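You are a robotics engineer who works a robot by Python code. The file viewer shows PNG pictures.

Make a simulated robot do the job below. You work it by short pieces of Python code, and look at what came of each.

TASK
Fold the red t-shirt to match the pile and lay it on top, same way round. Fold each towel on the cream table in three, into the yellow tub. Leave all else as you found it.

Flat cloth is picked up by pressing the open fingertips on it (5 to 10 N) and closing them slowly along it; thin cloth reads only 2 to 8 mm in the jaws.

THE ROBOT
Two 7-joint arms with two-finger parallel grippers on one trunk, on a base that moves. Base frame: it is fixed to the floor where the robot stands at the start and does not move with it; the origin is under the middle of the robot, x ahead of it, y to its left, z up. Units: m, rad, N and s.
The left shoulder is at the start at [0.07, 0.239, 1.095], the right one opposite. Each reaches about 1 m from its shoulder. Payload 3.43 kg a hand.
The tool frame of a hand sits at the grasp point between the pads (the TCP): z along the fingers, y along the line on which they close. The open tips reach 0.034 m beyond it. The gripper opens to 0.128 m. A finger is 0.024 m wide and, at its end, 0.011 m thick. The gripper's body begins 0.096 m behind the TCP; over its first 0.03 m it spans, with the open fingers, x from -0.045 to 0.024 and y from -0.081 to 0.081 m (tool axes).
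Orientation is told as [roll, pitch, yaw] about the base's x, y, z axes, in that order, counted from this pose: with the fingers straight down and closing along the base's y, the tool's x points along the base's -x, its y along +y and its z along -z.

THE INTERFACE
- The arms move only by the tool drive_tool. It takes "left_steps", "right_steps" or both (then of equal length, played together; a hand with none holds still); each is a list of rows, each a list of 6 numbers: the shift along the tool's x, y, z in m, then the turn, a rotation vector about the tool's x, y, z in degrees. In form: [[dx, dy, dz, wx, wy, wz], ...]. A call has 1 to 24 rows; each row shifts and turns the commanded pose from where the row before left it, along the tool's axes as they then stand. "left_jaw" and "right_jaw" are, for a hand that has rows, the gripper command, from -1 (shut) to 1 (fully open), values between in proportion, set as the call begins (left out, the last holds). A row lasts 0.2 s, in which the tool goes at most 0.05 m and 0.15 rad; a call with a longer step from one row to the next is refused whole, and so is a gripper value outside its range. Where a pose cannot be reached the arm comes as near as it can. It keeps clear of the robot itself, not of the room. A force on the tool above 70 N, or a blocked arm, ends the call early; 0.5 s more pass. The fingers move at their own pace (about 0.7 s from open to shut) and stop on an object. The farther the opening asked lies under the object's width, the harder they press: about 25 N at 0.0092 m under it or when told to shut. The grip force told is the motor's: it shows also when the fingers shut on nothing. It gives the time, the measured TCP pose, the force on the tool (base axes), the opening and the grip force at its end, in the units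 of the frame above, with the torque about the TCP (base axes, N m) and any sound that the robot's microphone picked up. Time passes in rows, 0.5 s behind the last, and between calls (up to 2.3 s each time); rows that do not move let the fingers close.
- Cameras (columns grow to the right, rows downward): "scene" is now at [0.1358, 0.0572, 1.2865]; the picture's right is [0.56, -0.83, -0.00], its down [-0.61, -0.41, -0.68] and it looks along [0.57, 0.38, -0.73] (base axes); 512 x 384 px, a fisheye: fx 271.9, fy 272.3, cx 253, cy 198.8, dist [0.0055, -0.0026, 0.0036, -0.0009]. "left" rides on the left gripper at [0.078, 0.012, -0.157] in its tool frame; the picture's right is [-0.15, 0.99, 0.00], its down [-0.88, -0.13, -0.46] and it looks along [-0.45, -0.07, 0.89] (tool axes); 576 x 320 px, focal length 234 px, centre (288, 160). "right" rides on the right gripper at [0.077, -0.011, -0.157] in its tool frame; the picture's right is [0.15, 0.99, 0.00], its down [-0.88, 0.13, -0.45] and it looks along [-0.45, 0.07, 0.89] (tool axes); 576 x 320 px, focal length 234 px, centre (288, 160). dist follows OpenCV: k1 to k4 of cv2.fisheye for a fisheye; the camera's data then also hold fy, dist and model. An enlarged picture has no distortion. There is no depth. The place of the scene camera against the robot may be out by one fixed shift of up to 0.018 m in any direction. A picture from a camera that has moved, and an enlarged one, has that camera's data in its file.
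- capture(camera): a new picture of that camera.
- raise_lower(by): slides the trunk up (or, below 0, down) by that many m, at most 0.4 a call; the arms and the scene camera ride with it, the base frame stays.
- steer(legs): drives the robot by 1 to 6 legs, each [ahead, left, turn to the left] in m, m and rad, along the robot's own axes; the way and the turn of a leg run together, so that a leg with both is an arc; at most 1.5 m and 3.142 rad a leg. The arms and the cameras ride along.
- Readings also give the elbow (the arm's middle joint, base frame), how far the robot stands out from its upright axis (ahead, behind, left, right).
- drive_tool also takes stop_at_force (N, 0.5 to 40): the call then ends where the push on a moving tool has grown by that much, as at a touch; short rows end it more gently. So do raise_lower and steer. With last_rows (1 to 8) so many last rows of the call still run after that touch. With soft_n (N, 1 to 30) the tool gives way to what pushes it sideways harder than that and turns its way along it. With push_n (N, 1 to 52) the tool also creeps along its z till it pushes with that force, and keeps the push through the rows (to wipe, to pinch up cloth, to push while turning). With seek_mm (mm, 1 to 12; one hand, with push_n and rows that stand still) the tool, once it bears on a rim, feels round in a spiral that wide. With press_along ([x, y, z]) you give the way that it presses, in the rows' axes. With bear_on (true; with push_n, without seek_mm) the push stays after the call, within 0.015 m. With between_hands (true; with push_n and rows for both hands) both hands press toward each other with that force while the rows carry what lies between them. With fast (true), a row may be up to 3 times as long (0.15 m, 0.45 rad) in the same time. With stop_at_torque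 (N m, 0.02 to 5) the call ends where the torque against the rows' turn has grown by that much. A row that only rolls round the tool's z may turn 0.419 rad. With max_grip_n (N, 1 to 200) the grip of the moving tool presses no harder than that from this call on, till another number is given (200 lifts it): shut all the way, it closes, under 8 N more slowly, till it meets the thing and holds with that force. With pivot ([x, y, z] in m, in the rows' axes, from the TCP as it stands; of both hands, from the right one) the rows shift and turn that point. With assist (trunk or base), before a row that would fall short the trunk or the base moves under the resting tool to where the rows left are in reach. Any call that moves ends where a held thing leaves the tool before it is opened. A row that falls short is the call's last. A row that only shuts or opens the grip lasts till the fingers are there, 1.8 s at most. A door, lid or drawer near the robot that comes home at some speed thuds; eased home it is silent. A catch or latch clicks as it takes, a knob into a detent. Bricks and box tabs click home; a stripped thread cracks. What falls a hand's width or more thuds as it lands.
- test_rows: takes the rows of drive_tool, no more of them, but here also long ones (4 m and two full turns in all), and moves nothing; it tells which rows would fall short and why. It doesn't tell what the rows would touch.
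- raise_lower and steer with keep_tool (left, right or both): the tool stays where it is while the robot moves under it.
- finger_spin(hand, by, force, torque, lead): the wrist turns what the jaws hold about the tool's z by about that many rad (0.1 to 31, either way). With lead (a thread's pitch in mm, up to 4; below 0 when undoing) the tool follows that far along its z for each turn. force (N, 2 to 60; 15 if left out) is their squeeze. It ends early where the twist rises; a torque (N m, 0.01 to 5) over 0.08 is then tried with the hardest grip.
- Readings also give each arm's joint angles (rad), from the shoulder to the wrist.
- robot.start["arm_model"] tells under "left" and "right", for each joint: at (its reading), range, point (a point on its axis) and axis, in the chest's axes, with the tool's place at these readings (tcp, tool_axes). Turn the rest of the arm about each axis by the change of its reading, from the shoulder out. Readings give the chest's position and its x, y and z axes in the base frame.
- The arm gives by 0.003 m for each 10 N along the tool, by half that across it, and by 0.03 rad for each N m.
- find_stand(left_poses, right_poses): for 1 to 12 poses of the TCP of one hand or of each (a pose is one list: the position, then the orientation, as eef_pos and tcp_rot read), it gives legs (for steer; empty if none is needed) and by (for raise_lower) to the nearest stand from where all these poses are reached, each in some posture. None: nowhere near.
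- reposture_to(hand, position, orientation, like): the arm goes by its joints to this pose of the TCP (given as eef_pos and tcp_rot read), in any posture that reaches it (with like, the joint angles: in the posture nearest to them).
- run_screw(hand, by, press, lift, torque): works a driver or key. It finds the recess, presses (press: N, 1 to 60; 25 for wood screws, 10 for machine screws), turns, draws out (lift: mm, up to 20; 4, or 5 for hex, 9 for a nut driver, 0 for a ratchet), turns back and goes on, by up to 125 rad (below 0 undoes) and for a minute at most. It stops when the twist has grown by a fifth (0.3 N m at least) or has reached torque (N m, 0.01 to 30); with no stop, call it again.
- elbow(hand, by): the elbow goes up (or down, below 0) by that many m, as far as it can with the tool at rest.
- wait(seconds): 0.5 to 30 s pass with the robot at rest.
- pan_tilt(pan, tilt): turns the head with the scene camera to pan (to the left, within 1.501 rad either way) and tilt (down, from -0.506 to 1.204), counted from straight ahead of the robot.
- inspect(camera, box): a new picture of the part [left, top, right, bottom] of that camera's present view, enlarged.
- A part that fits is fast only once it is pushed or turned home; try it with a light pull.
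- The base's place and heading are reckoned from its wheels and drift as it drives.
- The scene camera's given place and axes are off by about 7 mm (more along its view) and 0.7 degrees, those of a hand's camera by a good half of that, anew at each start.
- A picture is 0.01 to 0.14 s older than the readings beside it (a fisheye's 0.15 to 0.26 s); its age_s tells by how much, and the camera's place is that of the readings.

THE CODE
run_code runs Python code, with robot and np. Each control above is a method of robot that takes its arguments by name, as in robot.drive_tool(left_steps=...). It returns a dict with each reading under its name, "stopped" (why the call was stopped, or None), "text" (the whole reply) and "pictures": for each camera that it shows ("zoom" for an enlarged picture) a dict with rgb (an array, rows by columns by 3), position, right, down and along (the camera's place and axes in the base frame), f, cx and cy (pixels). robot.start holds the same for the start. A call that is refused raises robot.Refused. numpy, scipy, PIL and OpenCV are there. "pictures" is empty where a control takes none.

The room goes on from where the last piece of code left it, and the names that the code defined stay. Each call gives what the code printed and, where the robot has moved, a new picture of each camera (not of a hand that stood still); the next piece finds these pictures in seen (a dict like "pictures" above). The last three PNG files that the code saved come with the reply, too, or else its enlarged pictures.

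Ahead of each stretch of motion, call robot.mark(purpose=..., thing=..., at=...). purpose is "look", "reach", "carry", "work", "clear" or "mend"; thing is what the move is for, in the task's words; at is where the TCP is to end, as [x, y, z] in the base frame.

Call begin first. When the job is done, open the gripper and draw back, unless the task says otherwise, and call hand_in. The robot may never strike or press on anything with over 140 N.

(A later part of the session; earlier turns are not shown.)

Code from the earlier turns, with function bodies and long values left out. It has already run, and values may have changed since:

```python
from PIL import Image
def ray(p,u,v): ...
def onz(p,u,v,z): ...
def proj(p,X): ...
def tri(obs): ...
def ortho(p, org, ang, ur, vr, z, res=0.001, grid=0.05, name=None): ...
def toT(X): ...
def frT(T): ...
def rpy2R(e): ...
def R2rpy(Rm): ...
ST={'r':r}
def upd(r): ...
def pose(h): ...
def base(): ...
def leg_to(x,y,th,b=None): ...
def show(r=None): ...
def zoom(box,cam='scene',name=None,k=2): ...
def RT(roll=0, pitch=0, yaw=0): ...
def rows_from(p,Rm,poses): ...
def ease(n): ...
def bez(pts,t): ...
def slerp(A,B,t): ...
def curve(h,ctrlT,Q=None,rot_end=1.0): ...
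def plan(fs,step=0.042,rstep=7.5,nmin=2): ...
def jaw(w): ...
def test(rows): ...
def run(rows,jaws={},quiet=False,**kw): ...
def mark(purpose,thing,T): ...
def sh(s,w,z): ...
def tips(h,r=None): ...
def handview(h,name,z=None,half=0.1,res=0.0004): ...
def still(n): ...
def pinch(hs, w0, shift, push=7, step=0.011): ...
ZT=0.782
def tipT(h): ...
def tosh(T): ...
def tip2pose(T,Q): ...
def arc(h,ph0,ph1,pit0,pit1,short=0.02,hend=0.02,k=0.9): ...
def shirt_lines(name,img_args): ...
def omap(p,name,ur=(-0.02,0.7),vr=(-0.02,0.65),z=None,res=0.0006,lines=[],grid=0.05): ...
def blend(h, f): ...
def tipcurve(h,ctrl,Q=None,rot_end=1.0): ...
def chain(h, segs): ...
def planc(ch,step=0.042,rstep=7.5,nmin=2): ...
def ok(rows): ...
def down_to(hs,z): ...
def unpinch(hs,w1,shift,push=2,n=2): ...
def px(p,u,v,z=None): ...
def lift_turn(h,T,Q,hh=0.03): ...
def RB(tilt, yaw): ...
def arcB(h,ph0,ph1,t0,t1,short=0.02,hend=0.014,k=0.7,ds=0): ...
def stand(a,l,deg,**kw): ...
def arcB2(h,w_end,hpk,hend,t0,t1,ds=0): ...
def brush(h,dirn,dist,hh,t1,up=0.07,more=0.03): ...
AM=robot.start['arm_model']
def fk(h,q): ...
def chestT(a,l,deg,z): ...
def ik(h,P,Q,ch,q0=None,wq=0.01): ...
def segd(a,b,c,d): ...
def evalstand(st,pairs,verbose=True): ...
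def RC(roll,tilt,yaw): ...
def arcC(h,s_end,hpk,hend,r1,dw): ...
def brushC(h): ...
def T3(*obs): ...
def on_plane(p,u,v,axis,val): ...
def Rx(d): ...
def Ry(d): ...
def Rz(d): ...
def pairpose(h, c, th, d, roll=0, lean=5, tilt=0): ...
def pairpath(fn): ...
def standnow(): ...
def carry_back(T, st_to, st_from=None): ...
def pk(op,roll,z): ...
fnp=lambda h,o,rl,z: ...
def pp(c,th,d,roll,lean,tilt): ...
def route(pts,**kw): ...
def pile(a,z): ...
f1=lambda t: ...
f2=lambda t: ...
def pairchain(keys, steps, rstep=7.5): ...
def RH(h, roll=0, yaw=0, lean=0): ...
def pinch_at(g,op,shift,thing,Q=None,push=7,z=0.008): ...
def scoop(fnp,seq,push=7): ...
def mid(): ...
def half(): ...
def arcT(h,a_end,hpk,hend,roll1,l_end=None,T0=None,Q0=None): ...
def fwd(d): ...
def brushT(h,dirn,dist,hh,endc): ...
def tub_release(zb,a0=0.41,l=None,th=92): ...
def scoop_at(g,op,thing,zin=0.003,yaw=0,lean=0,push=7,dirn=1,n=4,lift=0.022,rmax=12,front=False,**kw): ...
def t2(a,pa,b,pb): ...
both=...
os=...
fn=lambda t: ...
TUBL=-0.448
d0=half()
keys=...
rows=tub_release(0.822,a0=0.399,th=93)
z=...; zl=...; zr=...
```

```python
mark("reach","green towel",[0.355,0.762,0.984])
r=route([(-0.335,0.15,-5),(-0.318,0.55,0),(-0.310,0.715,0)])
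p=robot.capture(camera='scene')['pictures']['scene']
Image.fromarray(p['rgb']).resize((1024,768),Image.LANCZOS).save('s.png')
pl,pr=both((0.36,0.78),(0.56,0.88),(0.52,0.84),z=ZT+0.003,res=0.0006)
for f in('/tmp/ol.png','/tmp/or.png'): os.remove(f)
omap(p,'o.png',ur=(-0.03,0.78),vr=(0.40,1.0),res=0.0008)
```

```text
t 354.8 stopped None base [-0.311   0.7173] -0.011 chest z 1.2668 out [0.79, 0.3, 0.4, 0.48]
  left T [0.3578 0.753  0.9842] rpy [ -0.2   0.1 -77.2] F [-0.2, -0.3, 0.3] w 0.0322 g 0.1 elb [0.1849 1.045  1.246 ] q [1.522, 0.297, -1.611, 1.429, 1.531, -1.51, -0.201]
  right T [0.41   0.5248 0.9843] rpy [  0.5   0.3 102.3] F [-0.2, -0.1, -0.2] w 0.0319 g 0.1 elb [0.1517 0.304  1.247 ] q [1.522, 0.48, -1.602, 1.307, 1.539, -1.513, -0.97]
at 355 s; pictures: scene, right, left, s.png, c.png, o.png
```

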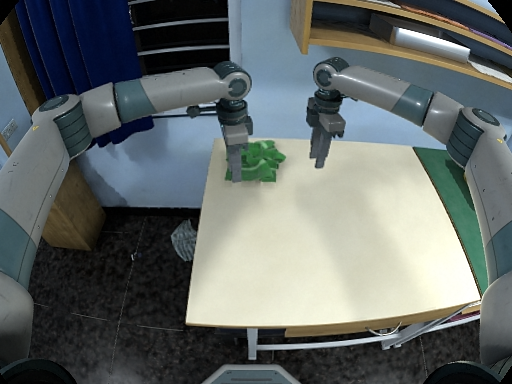

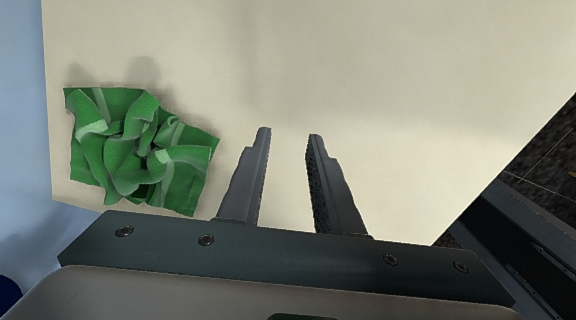

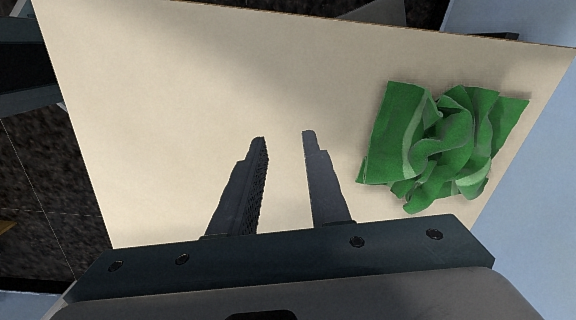

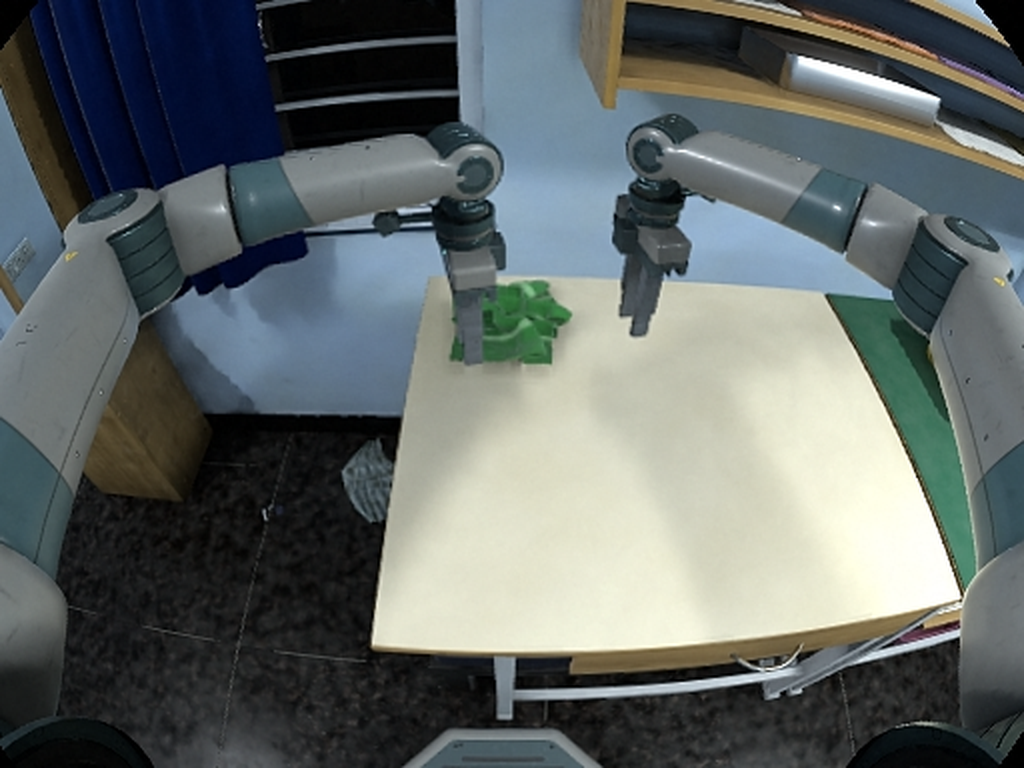

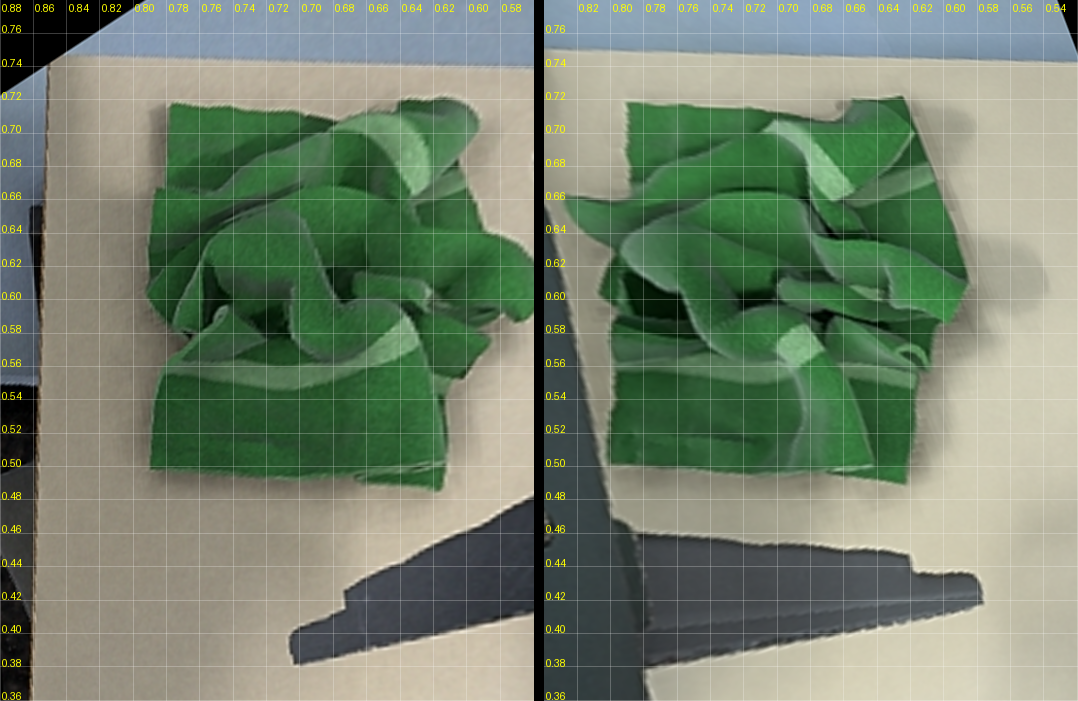

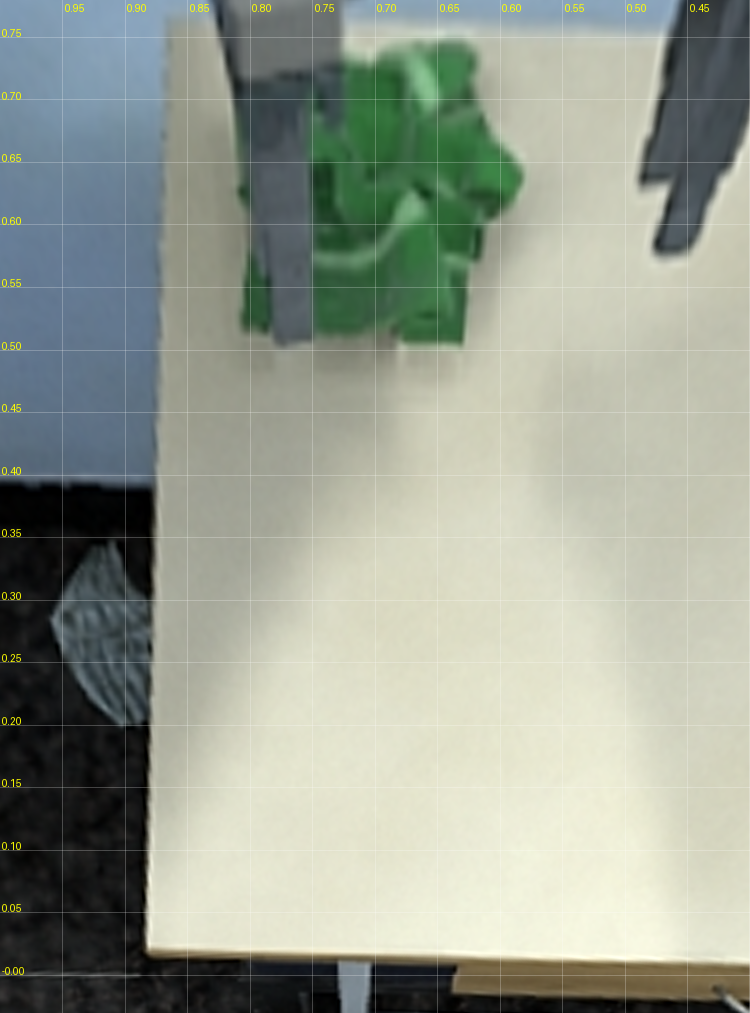

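```python
z=zoom([220,132,295,192],name='z.png',k=2)
zr=zoom([130,100,250,225],cam='right',name='zr.png',k=2)
print(robot.start['arm_model']['left'].keys() if isinstance(robot.start['arm_model']['left'],dict) else robot.start['arm_model']['left'])
print(ST['r']['text'][:1500])
```

```text
dict_keys(['at', 'range', 'point', 'axis', 'slides', 'tcp', 'tool_axes'])
t: 354.8
left_eef_pos: [0.626, 0.8025, 0.9842]
left_tcp_rot: [-0.003, 0.002, -1.019]
left_wrist_force: [-0.2, -0.3, 0.3]
left_torque: [0.06, -0.05, 0.01]
left_grip_width: 0.0322
left_grasp_force: 0.1
left_joint angles: [1.522, 0.297, -1.611, 1.429, 1.531, -1.51, -0.201]
left_elbow: [0.368, 1.023, 1.246]
right_eef_pos: [0.7492, 0.6034, 0.9843]
right_tcp_rot: [0.009, 0.005, 2.115]
right_wrist_force: [-0.2, -0.1, -0.2]
right_torque: [0.03, -0.03, 0.01]
right_grip_width: 0.0319
right_grasp_force: 0.1
right_joint angles: [1.522, 0.48, -1.602, 1.307, 1.539, -1.513, -0.97]
right_elbow: [0.576, 0.311, 1.247]
trunk travel left (down, up): [-0.747, 0.193]
robot x, y, heading: [0.0046, 0.5526, 0.318]
stands out: [0.79, 0.3, 0.4, 0.48]
chest position: [0.0133, 0.5569, 1.2668]
chest axes: [[0.9502, 0.3115, -0.0052], [-0.3115, 0.9503, -0.0005], [0.0047, 0.0021, 1.0]]
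head pan, tilt: [-0.002, 0.848]
at 355 s; pictures: z.png, zr.png
```

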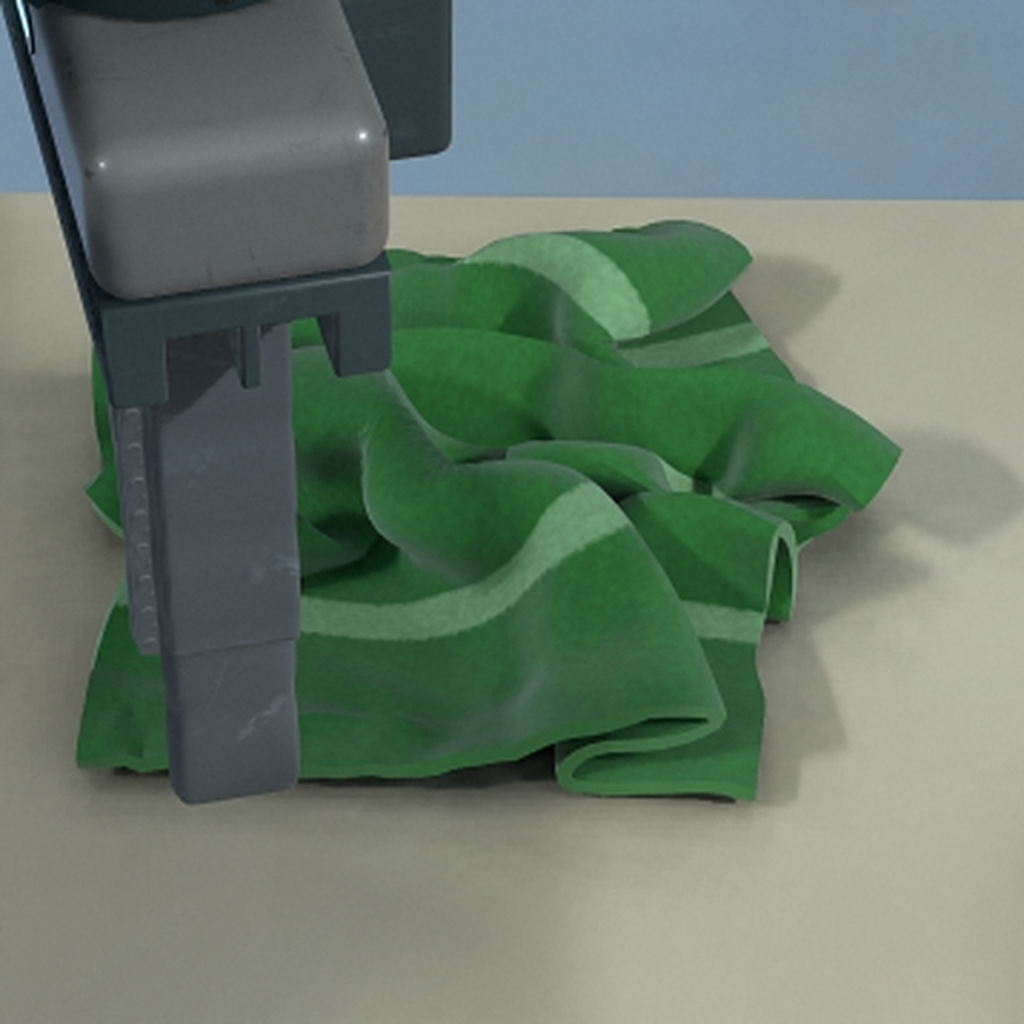

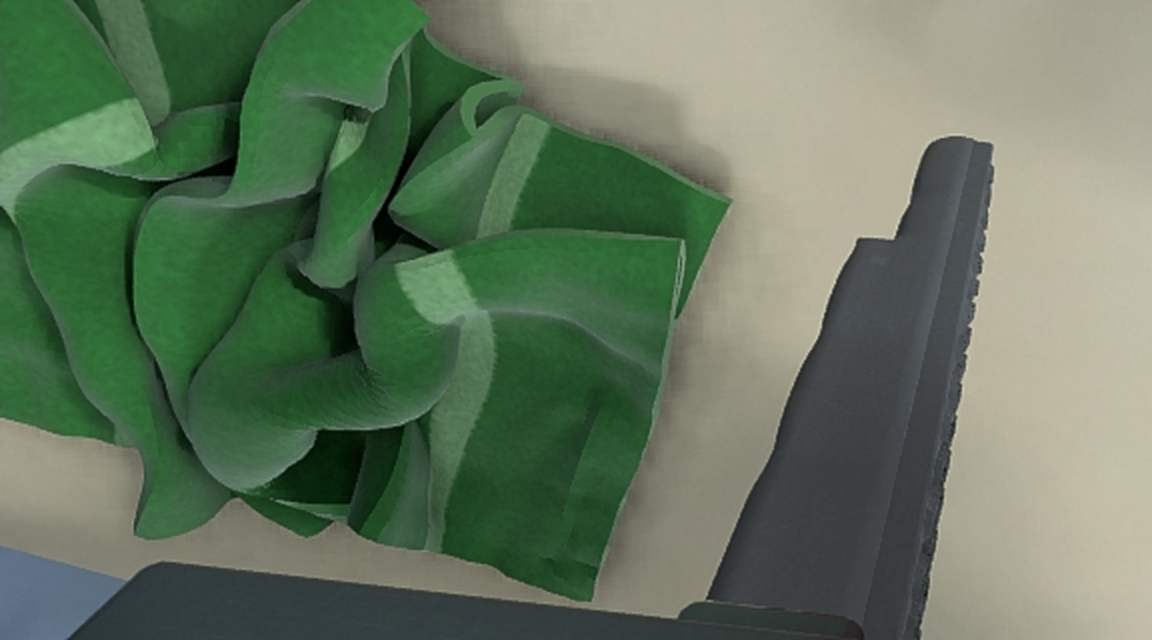

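```python
for n,pa,pb in [('Rc',(755,797),(731,201)),('fold',(722,715),(683,242)),('Lc',(78,767),(592,600)),('Rs',(760,627),(535,118))]:
    print(n,t2(z,pa,zr,pb))
print(AM['left']['range'])
for st in [(-0.311,0.717,-0.6,1.12),(-0.311,0.717,-0.6,1.06),(-0.296,0.70,0,1.14),(-0.296,0.70,0,1.18)]:
    for roll,lean in[(-3,0),(-5,3)]:
        pr_=[{'left':tip2pose([0.53,0.777,ZT+0.002],RH('left',roll,0,lean)),'right':tip2pose([0.518,0.638,ZT+0.002],RH('right',roll,0,lean))}]
        s=evalstand(st,pr_); print('   ',roll,lean,s['left']['q'].round(2),s['right']['q'].round(2))
```

```text
Rc (array([0.4908, 0.6257, 0.7913]), [0.0052, 0.0052])
fold (array([0.4989, 0.6346, 0.8118]), [0.0059, 0.0059])
Lc (array([0.5023, 0.8006, 0.792 ]), [0.005, 0.005])
Rs (array([0.5531, 0.6201, 0.7917]), [0.0057, 0.0057])
[[-1.15192, 2.96706], [-0.40143, 2.56563], [-2.56563, 2.56563], [0.03491, 2.51327], [-2.86234, 2.86234], [-2.00713, 2.00713], [-3.00197, 3.00197]]
(-0.311, 0.717, -0.6, 1.12) l:e0.004 m0.14(j4) r:e0.000 m0.24(j4) d0.14
    -3 0 [ 1.48 -0.14 -1.55  0.18  1.51 -1.42 -1.24] [ 1.48 -0.1  -1.59  0.28  1.54 -1.44 -1.2 ]
(-0.311, 0.717, -0.6, 1.12) l:e0.000 m0.31(j4) r:e0.000 m0.43(j2) d0.15
    -5 3 [ 1.48 -0.05 -1.57  0.35  1.55 -1.39 -1.16] [ 1.48  0.03 -1.58  0.54  1.54 -1.39 -1.07]
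(-0.311, 0.717, -0.6, 1.06) l:e0.003 m0.14(j4) r:e0.000 m0.34(j4) d0.14
    -3 0 [ 1.56 -0.14 -1.56  0.18  1.54 -1.5  -1.24] [ 1.56 -0.06 -1.58  0.37  1.55 -1.51 -1.15]
(-0.311, 0.717, -0.6, 1.06) l:e0.000 m0.38(j2) r:e0.000 m0.45(j2) d0.15
    -5 3 [ 1.56 -0.02 -1.56  0.42  1.57 -1.46 -1.12] [ 1.56  0.05 -1.56  0.58  1.56 -1.46 -1.05]
(-0.296, 0.7, 0, 1.14) l:e0.000 m0.36(j4) r:e0.000 m0.40(j2) d0.14
    -3 0 [ 1.46 -0.04 -1.6   0.39  1.53 -1.41 -1.13] [ 1.46 -0.   -1.61  0.53  1.52 -1.41 -1.03]
(-0.296, 0.7, 0, 1.14) l:e0.000 m0.46(j2) r:e0.000 m0.48(j2) d0.15
    -5 3 [ 1.46  0.06 -1.59  0.59  1.53 -1.36 -1.04] [ 1.45  0.08 -1.59  0.68  1.51 -1.36 -0.96]
(-0.296, 0.7, 0, 1.18) l:e0.001 m0.17(j4) r:e0.000 m0.36(j2) d0.14
    -3 0 [ 1.4  -0.12 -1.6   0.2   1.53 -1.35 -1.24] [ 1.41 -0.04 -1.61  0.44  1.51 -1.36 -1.08]
(-0.296, 0.7, 0, 1.18) l:e0.000 m0.43(j2) r:e0.000 m0.45(j2) d0.15
    -5 3 [ 1.4   0.03 -1.6   0.51  1.52 -1.31 -1.09] [ 1.4   0.05 -1.6   0.62  1.5  -1.31 -1.  ]
at 355 s; pictures: none, as the robot has not moved
```

```python
mark("reach","green towel's near corners",[0.487,0.778,ZT+0.064])
r=upd(robot.raise_lower(by=-0.125)); show(r)
g={'left':[0.492,0.777,ZT+0.03],'right':[0.468,0.630,ZT+0.04]}
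fs={'left':tipcurve('left',[g['left']],RH('left',-3,0,2)),'right':tipcurve('right',[g['right']],RH('right',-3,0,2))}
rows=plan(fs,step=0.035,nmin=4)
print(len(rows['left']))
if ok(rows):
    r=run(rows,{'left':0.044,'right':0.044})
    pl,pr=both((0.42,0.62),(0.68,0.86),(0.56,0.74),z=ZT+0.005,res=0.00035)
    for f in('/tmp/ol.png','/tmp/or.png'): os.remove(f)
```

```text
t 356.9 stopped None base [-0.311   0.7171] -0.011 chest z 1.1414 out [0.79, 0.3, 0.4, 0.48]
  left T [0.3572 0.752  0.8606] rpy [ -0.1   0.1 -77.3] F [-0.7, -0.5, 0.7] w 0.0322 g 0.0 elb [0.1849 1.045  1.122 ] q [1.527, 0.297, -1.614, 1.431, 1.534, -1.51, -0.201]
  right T [0.4093 0.5236 0.8603] rpy [  0.4   0.2 102.3] F [-0.4, 0.2, 0.2] w 0.0319 g 0.0 elb [0.1513 0.3031 1.122 ] q [1.524, 0.482, -1.602, 1.307, 1.541, -1.513, -0.97]
5
t 359.2 stopped None base [-0.3111  0.7172] -0.011 chest z 1.1422 out [0.86, 0.3, 0.34, 0.37]
  left T [0.491  0.7785 0.8448] rpy [  3.   -2.1 -90.1] F [-0.6, -0.2, 0.4] w 0.0443 g 0.1 elb [0.1929 0.9757 1.107 ] q [1.487, 0.134, -1.566, 0.81, 1.506, -1.442, -0.881]
  right T [0.4665 0.629  0.8545] rpy [-3.1 -2.  90.1] F [-0.1, -0.1, 0.2] w 0.0437 g 0.1 elb [0.1822 0.4119 1.115 ] q [1.506, 0.216, -1.585, 0.991, 1.517, -1.449, -0.806]
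  >> left joints allow a turn about the tool's z of: [2.094, -3.84]
  >> right joints allow a turn about the tool's z of: [3.84, -2.094]
at 359 s; pictures: scene, right, left, c.png
```

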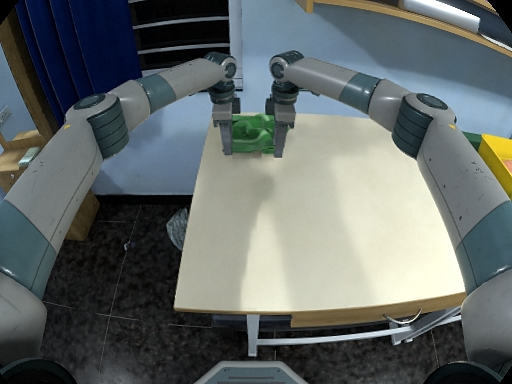

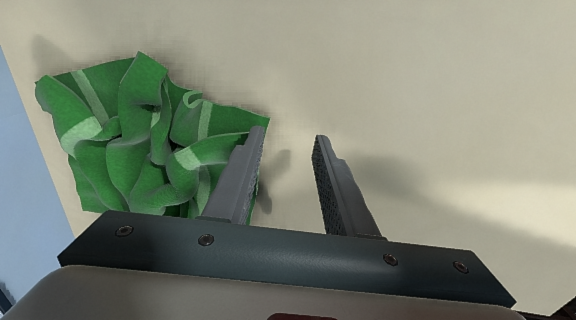

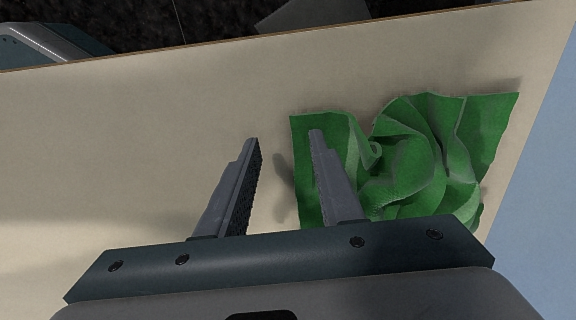

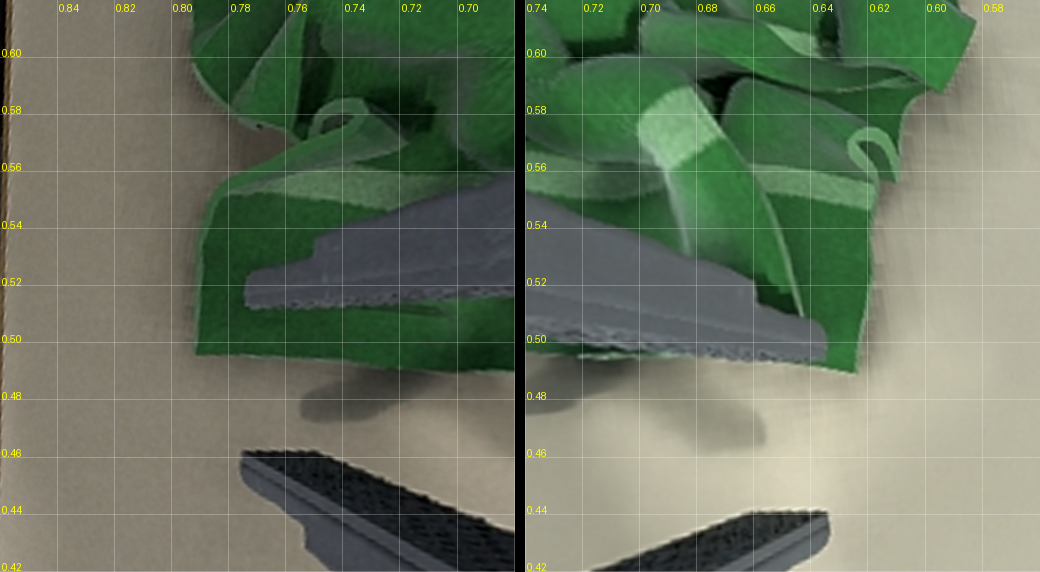

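```python
P,Q=tip2pose([0.528,0.777,ZT+0.002],RH('left',-6,0,3))
print(robot.test_rows(left_steps=rows_from(*pose('left'),[(P,Q)]))['text'][:300])
r=scoop_at({'left':[0.532,0.777]},0.044,"green towel's left corner",zin=0.003,dirn=1,rmax=6,lean=3,lift=0.012)
zl=zoom([230,90,370,170],cam='left',name='zl.png',k=2)
```

```text
every row is in reach
touch [('left', 7.7, [-0.0004, 0.0028])]
[('left', 0.0332, 6.3, [-0.0002, 0.0027])]
[('left', 0.0226, 6.5, [-0.0001, 0.0027])]
[('left', 0.0124, 6.8, [0.0003, 0.0027])]
[('left', 0.0068, 6.9, [0.0011, 0.0029])]
t 365.2 stopped None base [-0.3111  0.7172] -0.011 chest z 1.1422 out [0.89, 0.3, 0.3, 0.37]
  left T [0.5238 0.7769 0.8178] rpy [  5.6  -3.1 -90.4] F [-3.8, -1.9, 6.9] w 0.0068 g 9.1 elb [0.1904 0.9311 1.09  ] q [1.445, 0.03, -1.539, 0.545, 1.478, -1.363, -1.045]
  right T [0.466  0.6282 0.8549] rpy [-3.1 -2.  90.1] F [0.0, 0.2, 0.0] w 0.0437 g 0.1 elb [0.1825 0.4129 1.115 ] q [1.506, 0.215, -1.585, 0.986, 1.518, -1.447, -0.808]
  >> left joints allow a turn about the tool's z of: [1.92, -4.014]
at 365 s; pictures: scene, left, zl.png
```

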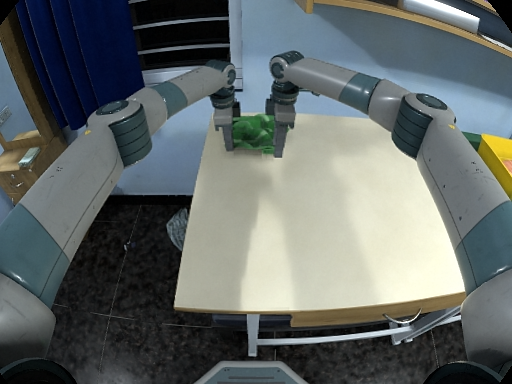

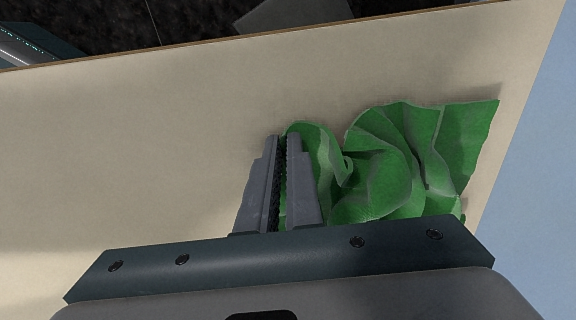

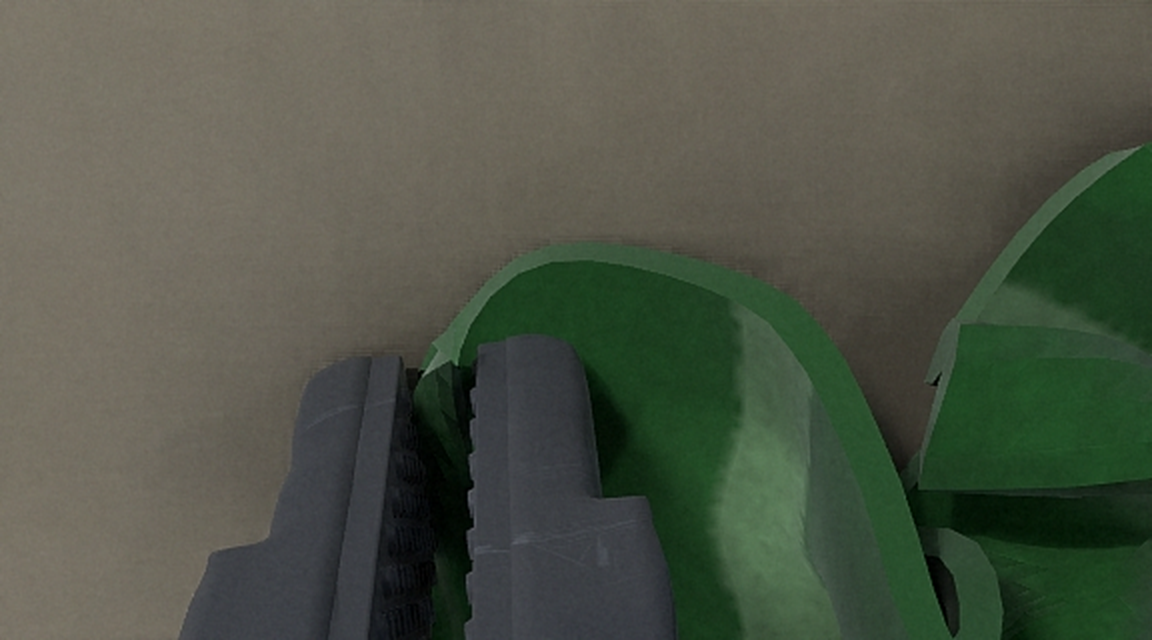

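```python
T=tipT('left')
rows=plan({'left':tipcurve('left',[T+[0,0.01,0.02],[0.512,0.840,ZT+0.028]],RH('left',-6,0,0))},step=0.02)
if ok(rows):
    mark("work","green towel (open the near edge)",[0.508,0.84,ZT+0.062])
    r=run(rows)
    z=zoom([200,105,310,175],name='z.png',k=2)
    pl,pr=both((0.42,0.62),(0.70,0.88),(0.56,0.74),z=ZT+0.005,res=0.00035)
    for f in('/tmp/ol.png','/tmp/or.png'): os.remove(f)
```

```text
t 367.0 stopped None base [-0.3111  0.7172] -0.011 chest z 1.1422 out [0.87, 0.3, 0.38, 0.37]
  left T [0.5081 0.8415 0.8417] rpy [  6.3   0.1 -90. ] F [0.3, -0.3, 0.0] w 0.0047 g 24.9 elb [0.1881 1.0175 1.103 ] q [1.477, 0.23, -1.546, 0.864, 1.428, -1.422, -0.916]
  right T [0.4665 0.629  0.8545] rpy [-3.  -2.  90.1] F [0.3, 0.6, 0.1] w 0.0437 g 0.1 elb [0.1822 0.4119 1.115 ] q [1.506, 0.216, -1.585, 0.991, 1.517, -1.449, -0.806]
  >> left joints allow a turn about the tool's z of: [1.92, -4.014]
at 367 s; pictures: scene, left, z.png, c.png
```

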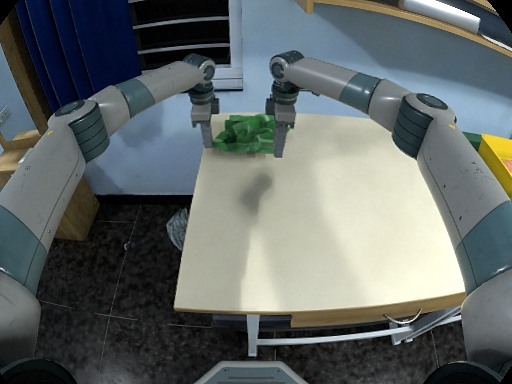

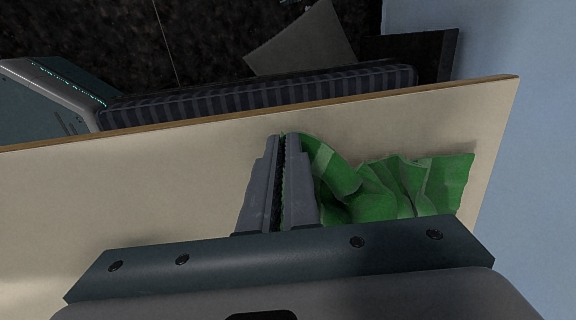

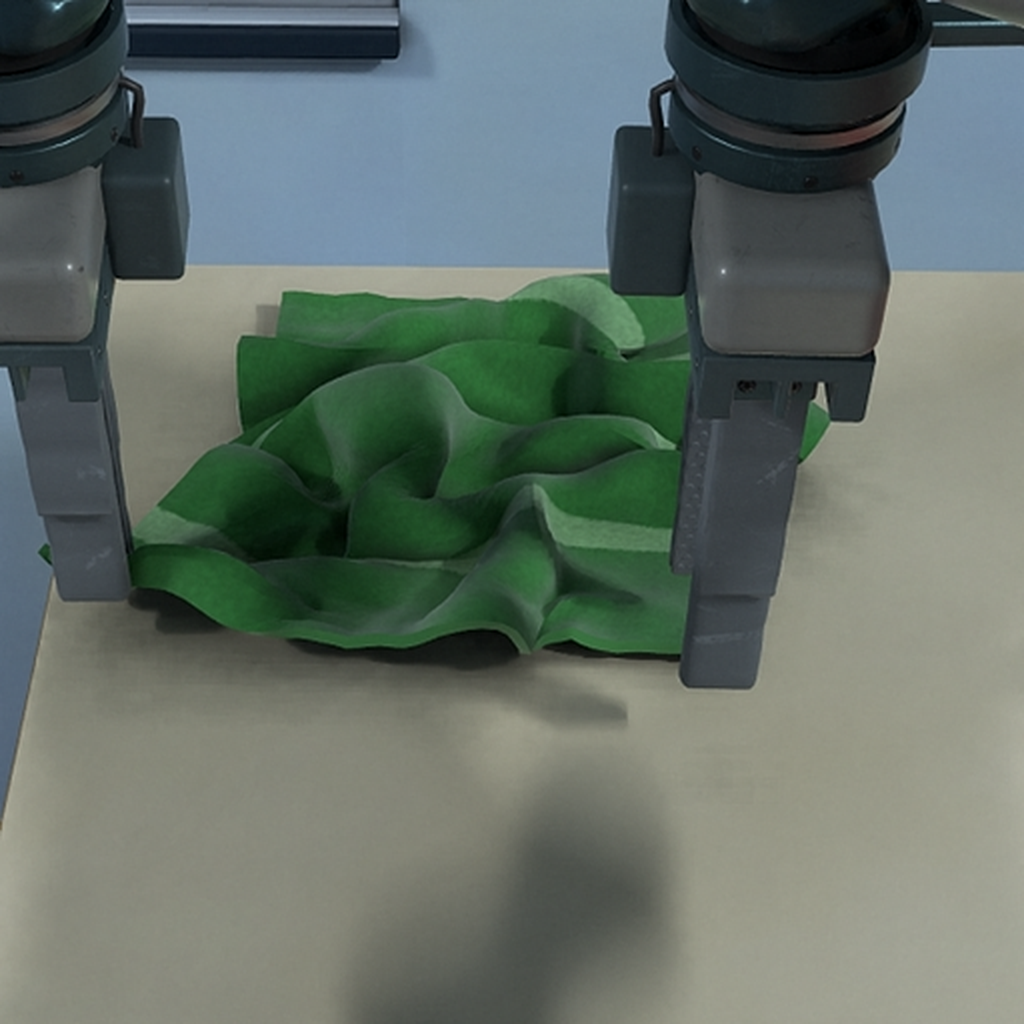

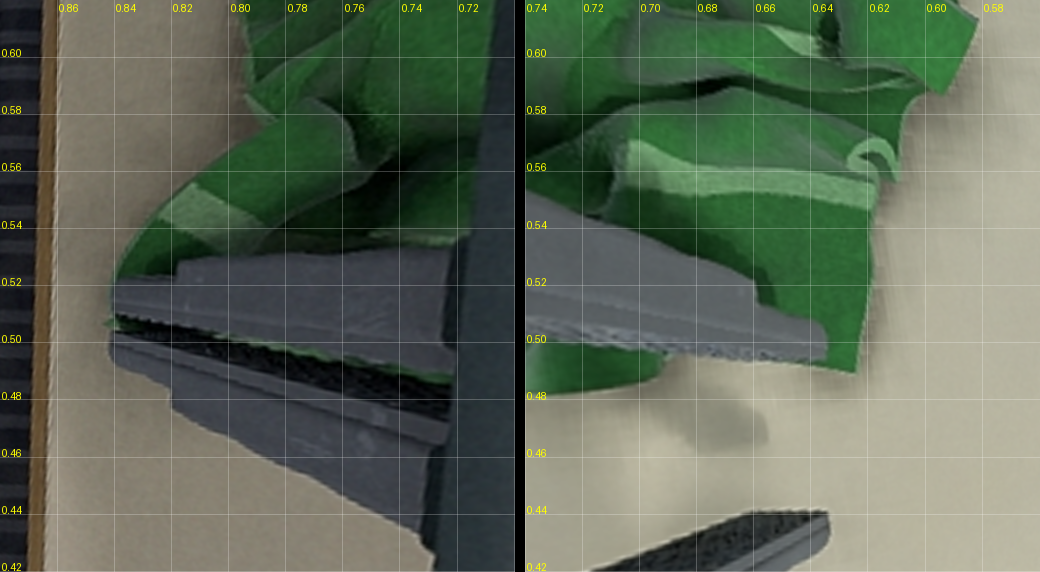

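```python
P,Q=tip2pose([0.521,0.641,ZT+0.002],RH('right',-6,0,2))
print(robot.test_rows(right_steps=rows_from(*pose('right'),[(P,Q)]))['text'][:300])
r=scoop_at({'right':[0.525,0.641]},0.044,"green towel's right corner",zin=0.003,dirn=1,rmax=6,lean=2,lift=0.012)
zr=zoom([210,90,350,170],cam='right',name='zr.png',k=2)
```

```text
every row is in reach
touch [('right', 7.9, [0.0019, -0.0012])]
[('right', 0.0325, 7.4, [0.0018, -0.001])]
[('right', 0.0236, 6.0, [0.0021, -0.0008])]
t 373.3 stopped stopped in row 2 (right hand): the held thing left the tool; the commanded pose is now the measured one base [-0.3109  0.7172] -0.011 chest z 1.1421 out [0.88, 0.3, 0.38, 0.31]
  left T [0.5082 0.8422 0.8409] rpy [  6.2   0.1 -90. ] F [0.2, -0.4, 0.7] w 0.0047 g 24.9 elb [0.1888 1.0162 1.102 ] q [1.475, 0.229, -1.546, 0.859, 1.428, -1.421, -0.918]
  right T [0.5136 0.6402 0.8172] rpy [-5.5 -2.1 90.1] F [-2.5, -0.2, 2.8] w 0.0124 g 0.0 elb [0.1858 0.4783 1.091 ] q [1.45, 0.061, -1.564, 0.639, 1.475, -1.368, -1.0]
  >> right joints allow a turn about the tool's z of: [4.014, -1.92]
  >> stopped in row 2 (right hand): the held thing left the tool; the commanded pose is now the measured one
[('right', 0.0124, 2.8, [0.0025, 0.0003])]
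[('right', 0.0043, 6.4, [0.002, 0.0006])]
t 374.0 stopped None base [-0.3111  0.7172] -0.011 chest z 1.1423 out [0.88, 0.3, 0.38, 0.31]
  left T [0.5076 0.8421 0.8418] rpy [  6.3   0.1 -90. ] F [0.7, -0.5, 0.9] w 0.0047 g 25.0 elb [0.1888 1.0162 1.103 ] q [1.475, 0.23, -1.546, 0.859, 1.428, -1.421, -0.918]
  right T [0.5153 0.6399 0.8171] rpy [-5.4 -2.  90.1] F [-4.1, -1.9, 6.4] w 0.0043 g 15.1 elb [0.1852 0.4859 1.091 ] q [1.449, 0.044, -1.56, 0.599, 1.477, -1.37, -1.025]
  >> right joints allow a turn about the tool's z of: [4.014, -1.92]
at 374 s; pictures: scene, right, zr.png
```

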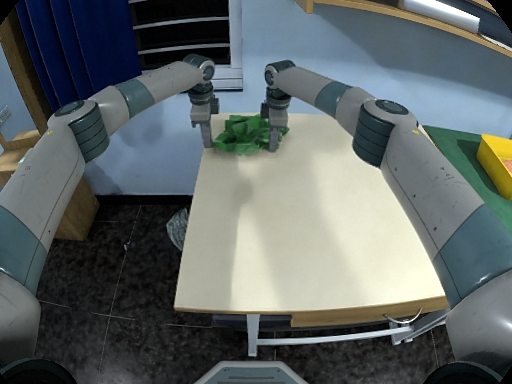

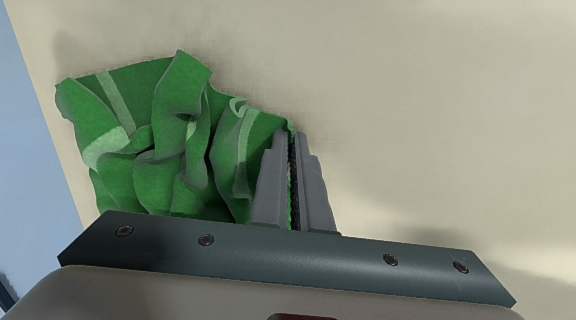

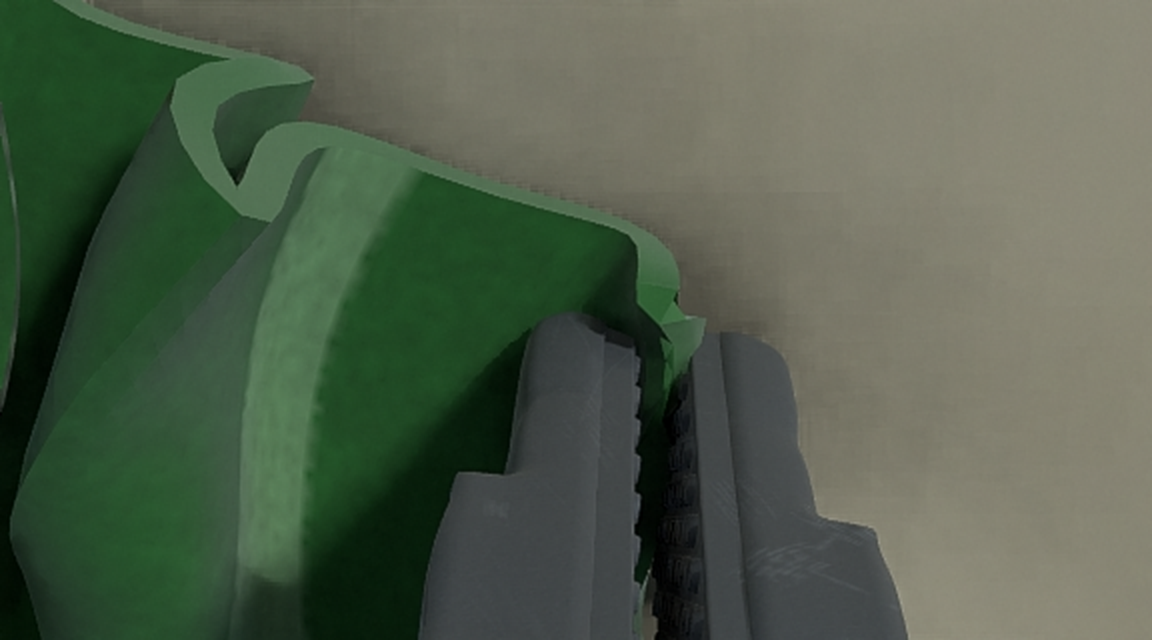

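```python
LC=0.69
mark("work","green towel (lift to spread)",[0.474,LC+0.11,ZT+0.487])
r=upd(robot.raise_lower(by=0.125)); show(r)
c0=mid(); d0=half(); print(c0,d0)
ctrl=[c0,[0.50,0.735,1.05],[0.495,0.71,1.18],[0.50,LC,ZT+0.465]]
fn=lambda t:(bez(ctrl,t),90,d0+(0.110-d0)*min(1,t/0.6),-6-44*t,0,0)
rows=plan(pairpath(fn),step=0.04)
print(len(rows['left']))
if not r['stopped'] and ok(rows):
    r=run(rows)
    z=zoom([185,45,345,205],name='z.png',k=2)
    zl=zoom([100,60,320,250],cam='left',name='zl.png',k=2); zr=zoom([260,60,480,250],cam='right',name='zr.png',k=2)
```

```text
t 376.4 stopped None base [-0.3111  0.7172] -0.011 chest z 1.2675 out [0.88, 0.3, 0.38, 0.31]
  left T [0.5081 0.8421 0.9652] rpy [  6.2   0.1 -89.8] F [-0.1, -0.3, 0.5] w 0.0047 g 24.8 elb [0.1885 1.0184 1.227 ] q [1.473, 0.234, -1.546, 0.869, 1.424, -1.422, -0.913]
  right T [0.5172 0.6408 0.9386] rpy [-5.5 -2.  90.1] F [0.0, 0.6, 0.0] w 0.0034 g 24.5 elb [0.1852 0.4859 1.215 ] q [1.445, 0.045, -1.559, 0.602, 1.473, -1.367, -1.021]
[0.5161 0.7421 0.9181] 0.10107551442402204
12
t 379.9 stopped None base [-0.311   0.7171] -0.011 chest z 1.2669 out [0.82, 0.3, 0.47, 0.5]
  left T [0.4726 0.7995 1.2697] rpy [ 50.1  -0.1 -90.4] F [1.0, 1.9, 1.6] w 0.0043 g 25.1 elb [0.1546 1.1082 1.366 ] q [1.813, 0.449, -1.497, 1.676, 0.976, -1.433, -0.316]
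  right T [0.4717 0.5777 1.2699] rpy [-50.1  -0.2  90.1] F [0.4, 2.2, 0.3] w 0.0034 g 25.1 elb [0.1275 0.2827 1.369 ] q [1.836, 0.536, -1.531, 1.705, 1.009, -1.363, -0.365]
  >> left joints allow a turn about the tool's z of: [2.967, -4.538]
  >> right joints allow a turn about the tool's z of: [4.712, -2.793]
at 381 s; pictures: scene, right, left, z.png, zl.png, zr.png
```

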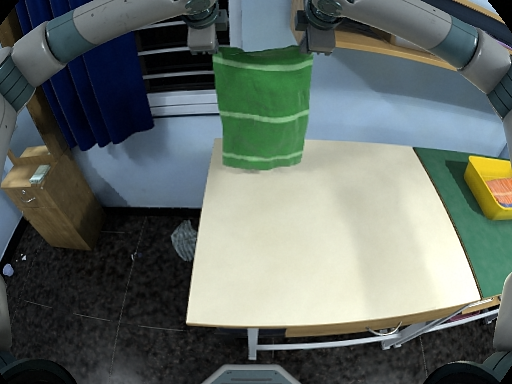

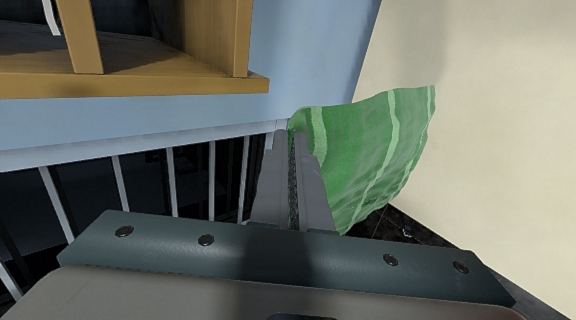

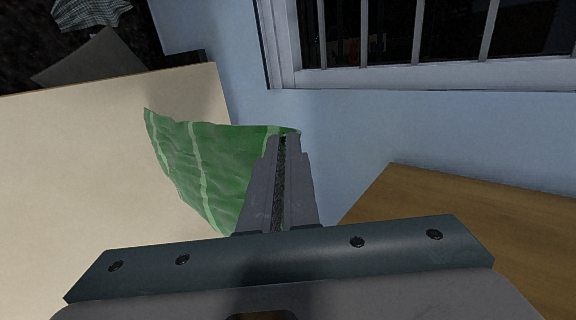

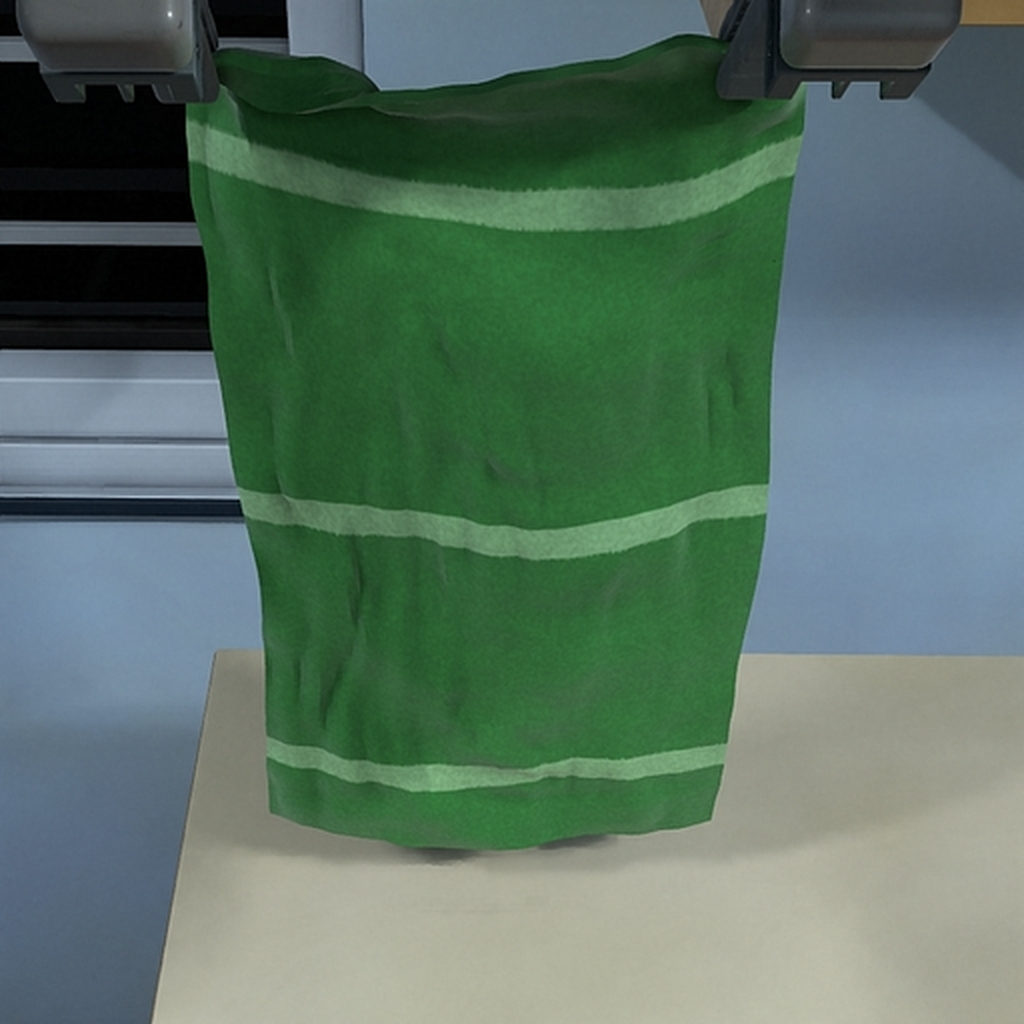

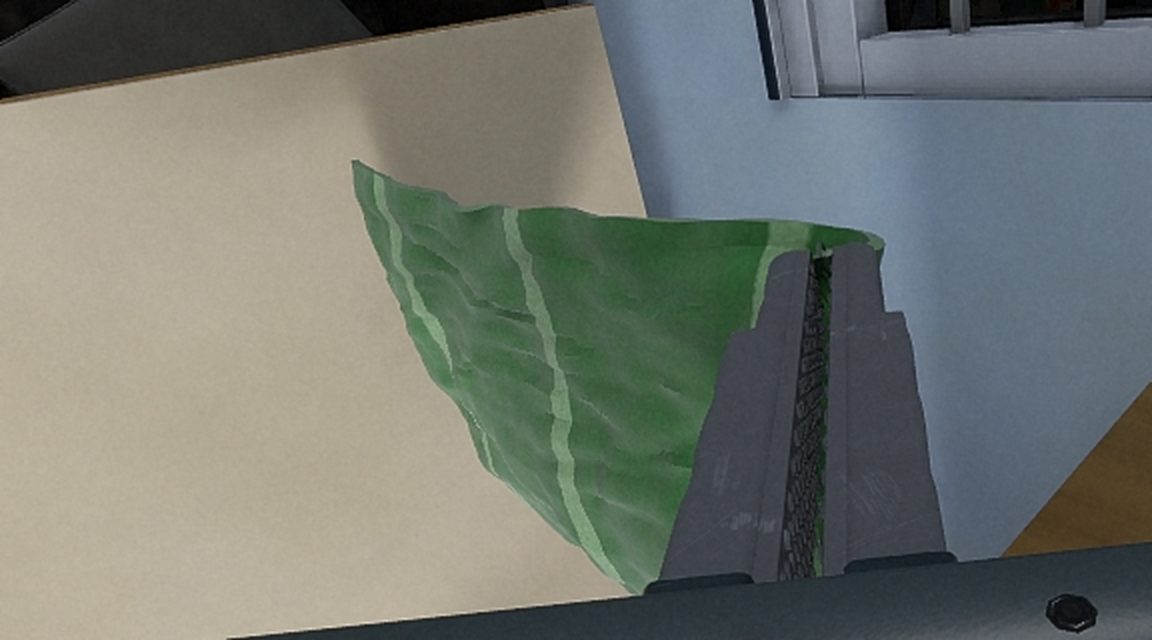

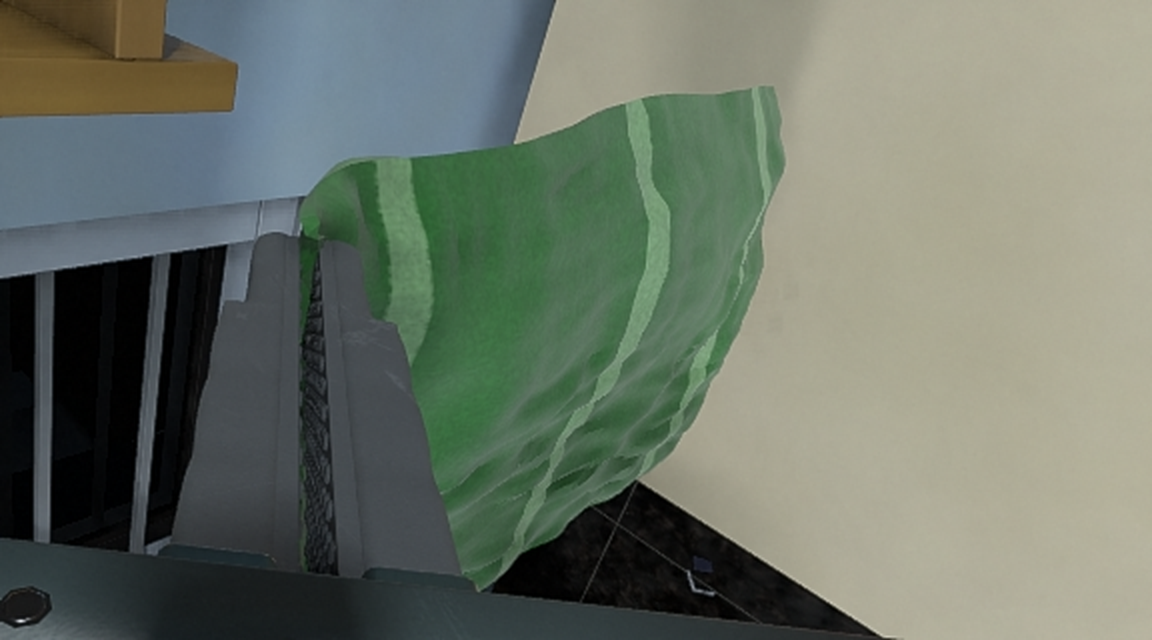

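```python
for n,pa,pb in [('Lbot',(270,812),(354,160)),('Ls3',(267,745),(378,175)),('Ls2',(241,500),(511,207)),('Ls1',(188,142),(790,224))]:
    print(n,t2(z,pa,zl,pb))
for n,pa,pb in [('Rbot',(711,819),(773,87)),('Rs3',(726,753),(756,88)),('Rs2',(768,498),(635,101)),('Rs1',(799,153),(393,158))]:
    print(n,t2(z,pa,zr,pb))
print(tipT('left'),tipT('right'))
```

```text
Lbot (array([0.521 , 0.8011, 0.8442]), [0.002, 0.002])
Ls3 (array([0.5115, 0.7982, 0.9037]), [0.0012, 0.0012])
Ls2 (array([0.5036, 0.7977, 1.0632]), [0.0009, 0.0009])
Ls1 (array([0.5081, 0.8054, 1.2219]), [0.0002, 0.0002])
Rbot (array([0.5505, 0.5362, 0.8133]), [0.0101, 0.0101])
Rs3 (array([0.5384, 0.5358, 0.8761]), [0.0078, 0.0078])
Rs2 (array([0.5192, 0.54  , 1.0542]), [0.0033, 0.0033])
Rs1 (array([0.5031, 0.5534, 1.217 ]), [0.002, 0.002])
[0.4986 0.7993 1.2479] [0.4978 0.5778 1.2481]
at 381 s; pictures: none, as the robot has not moved
```

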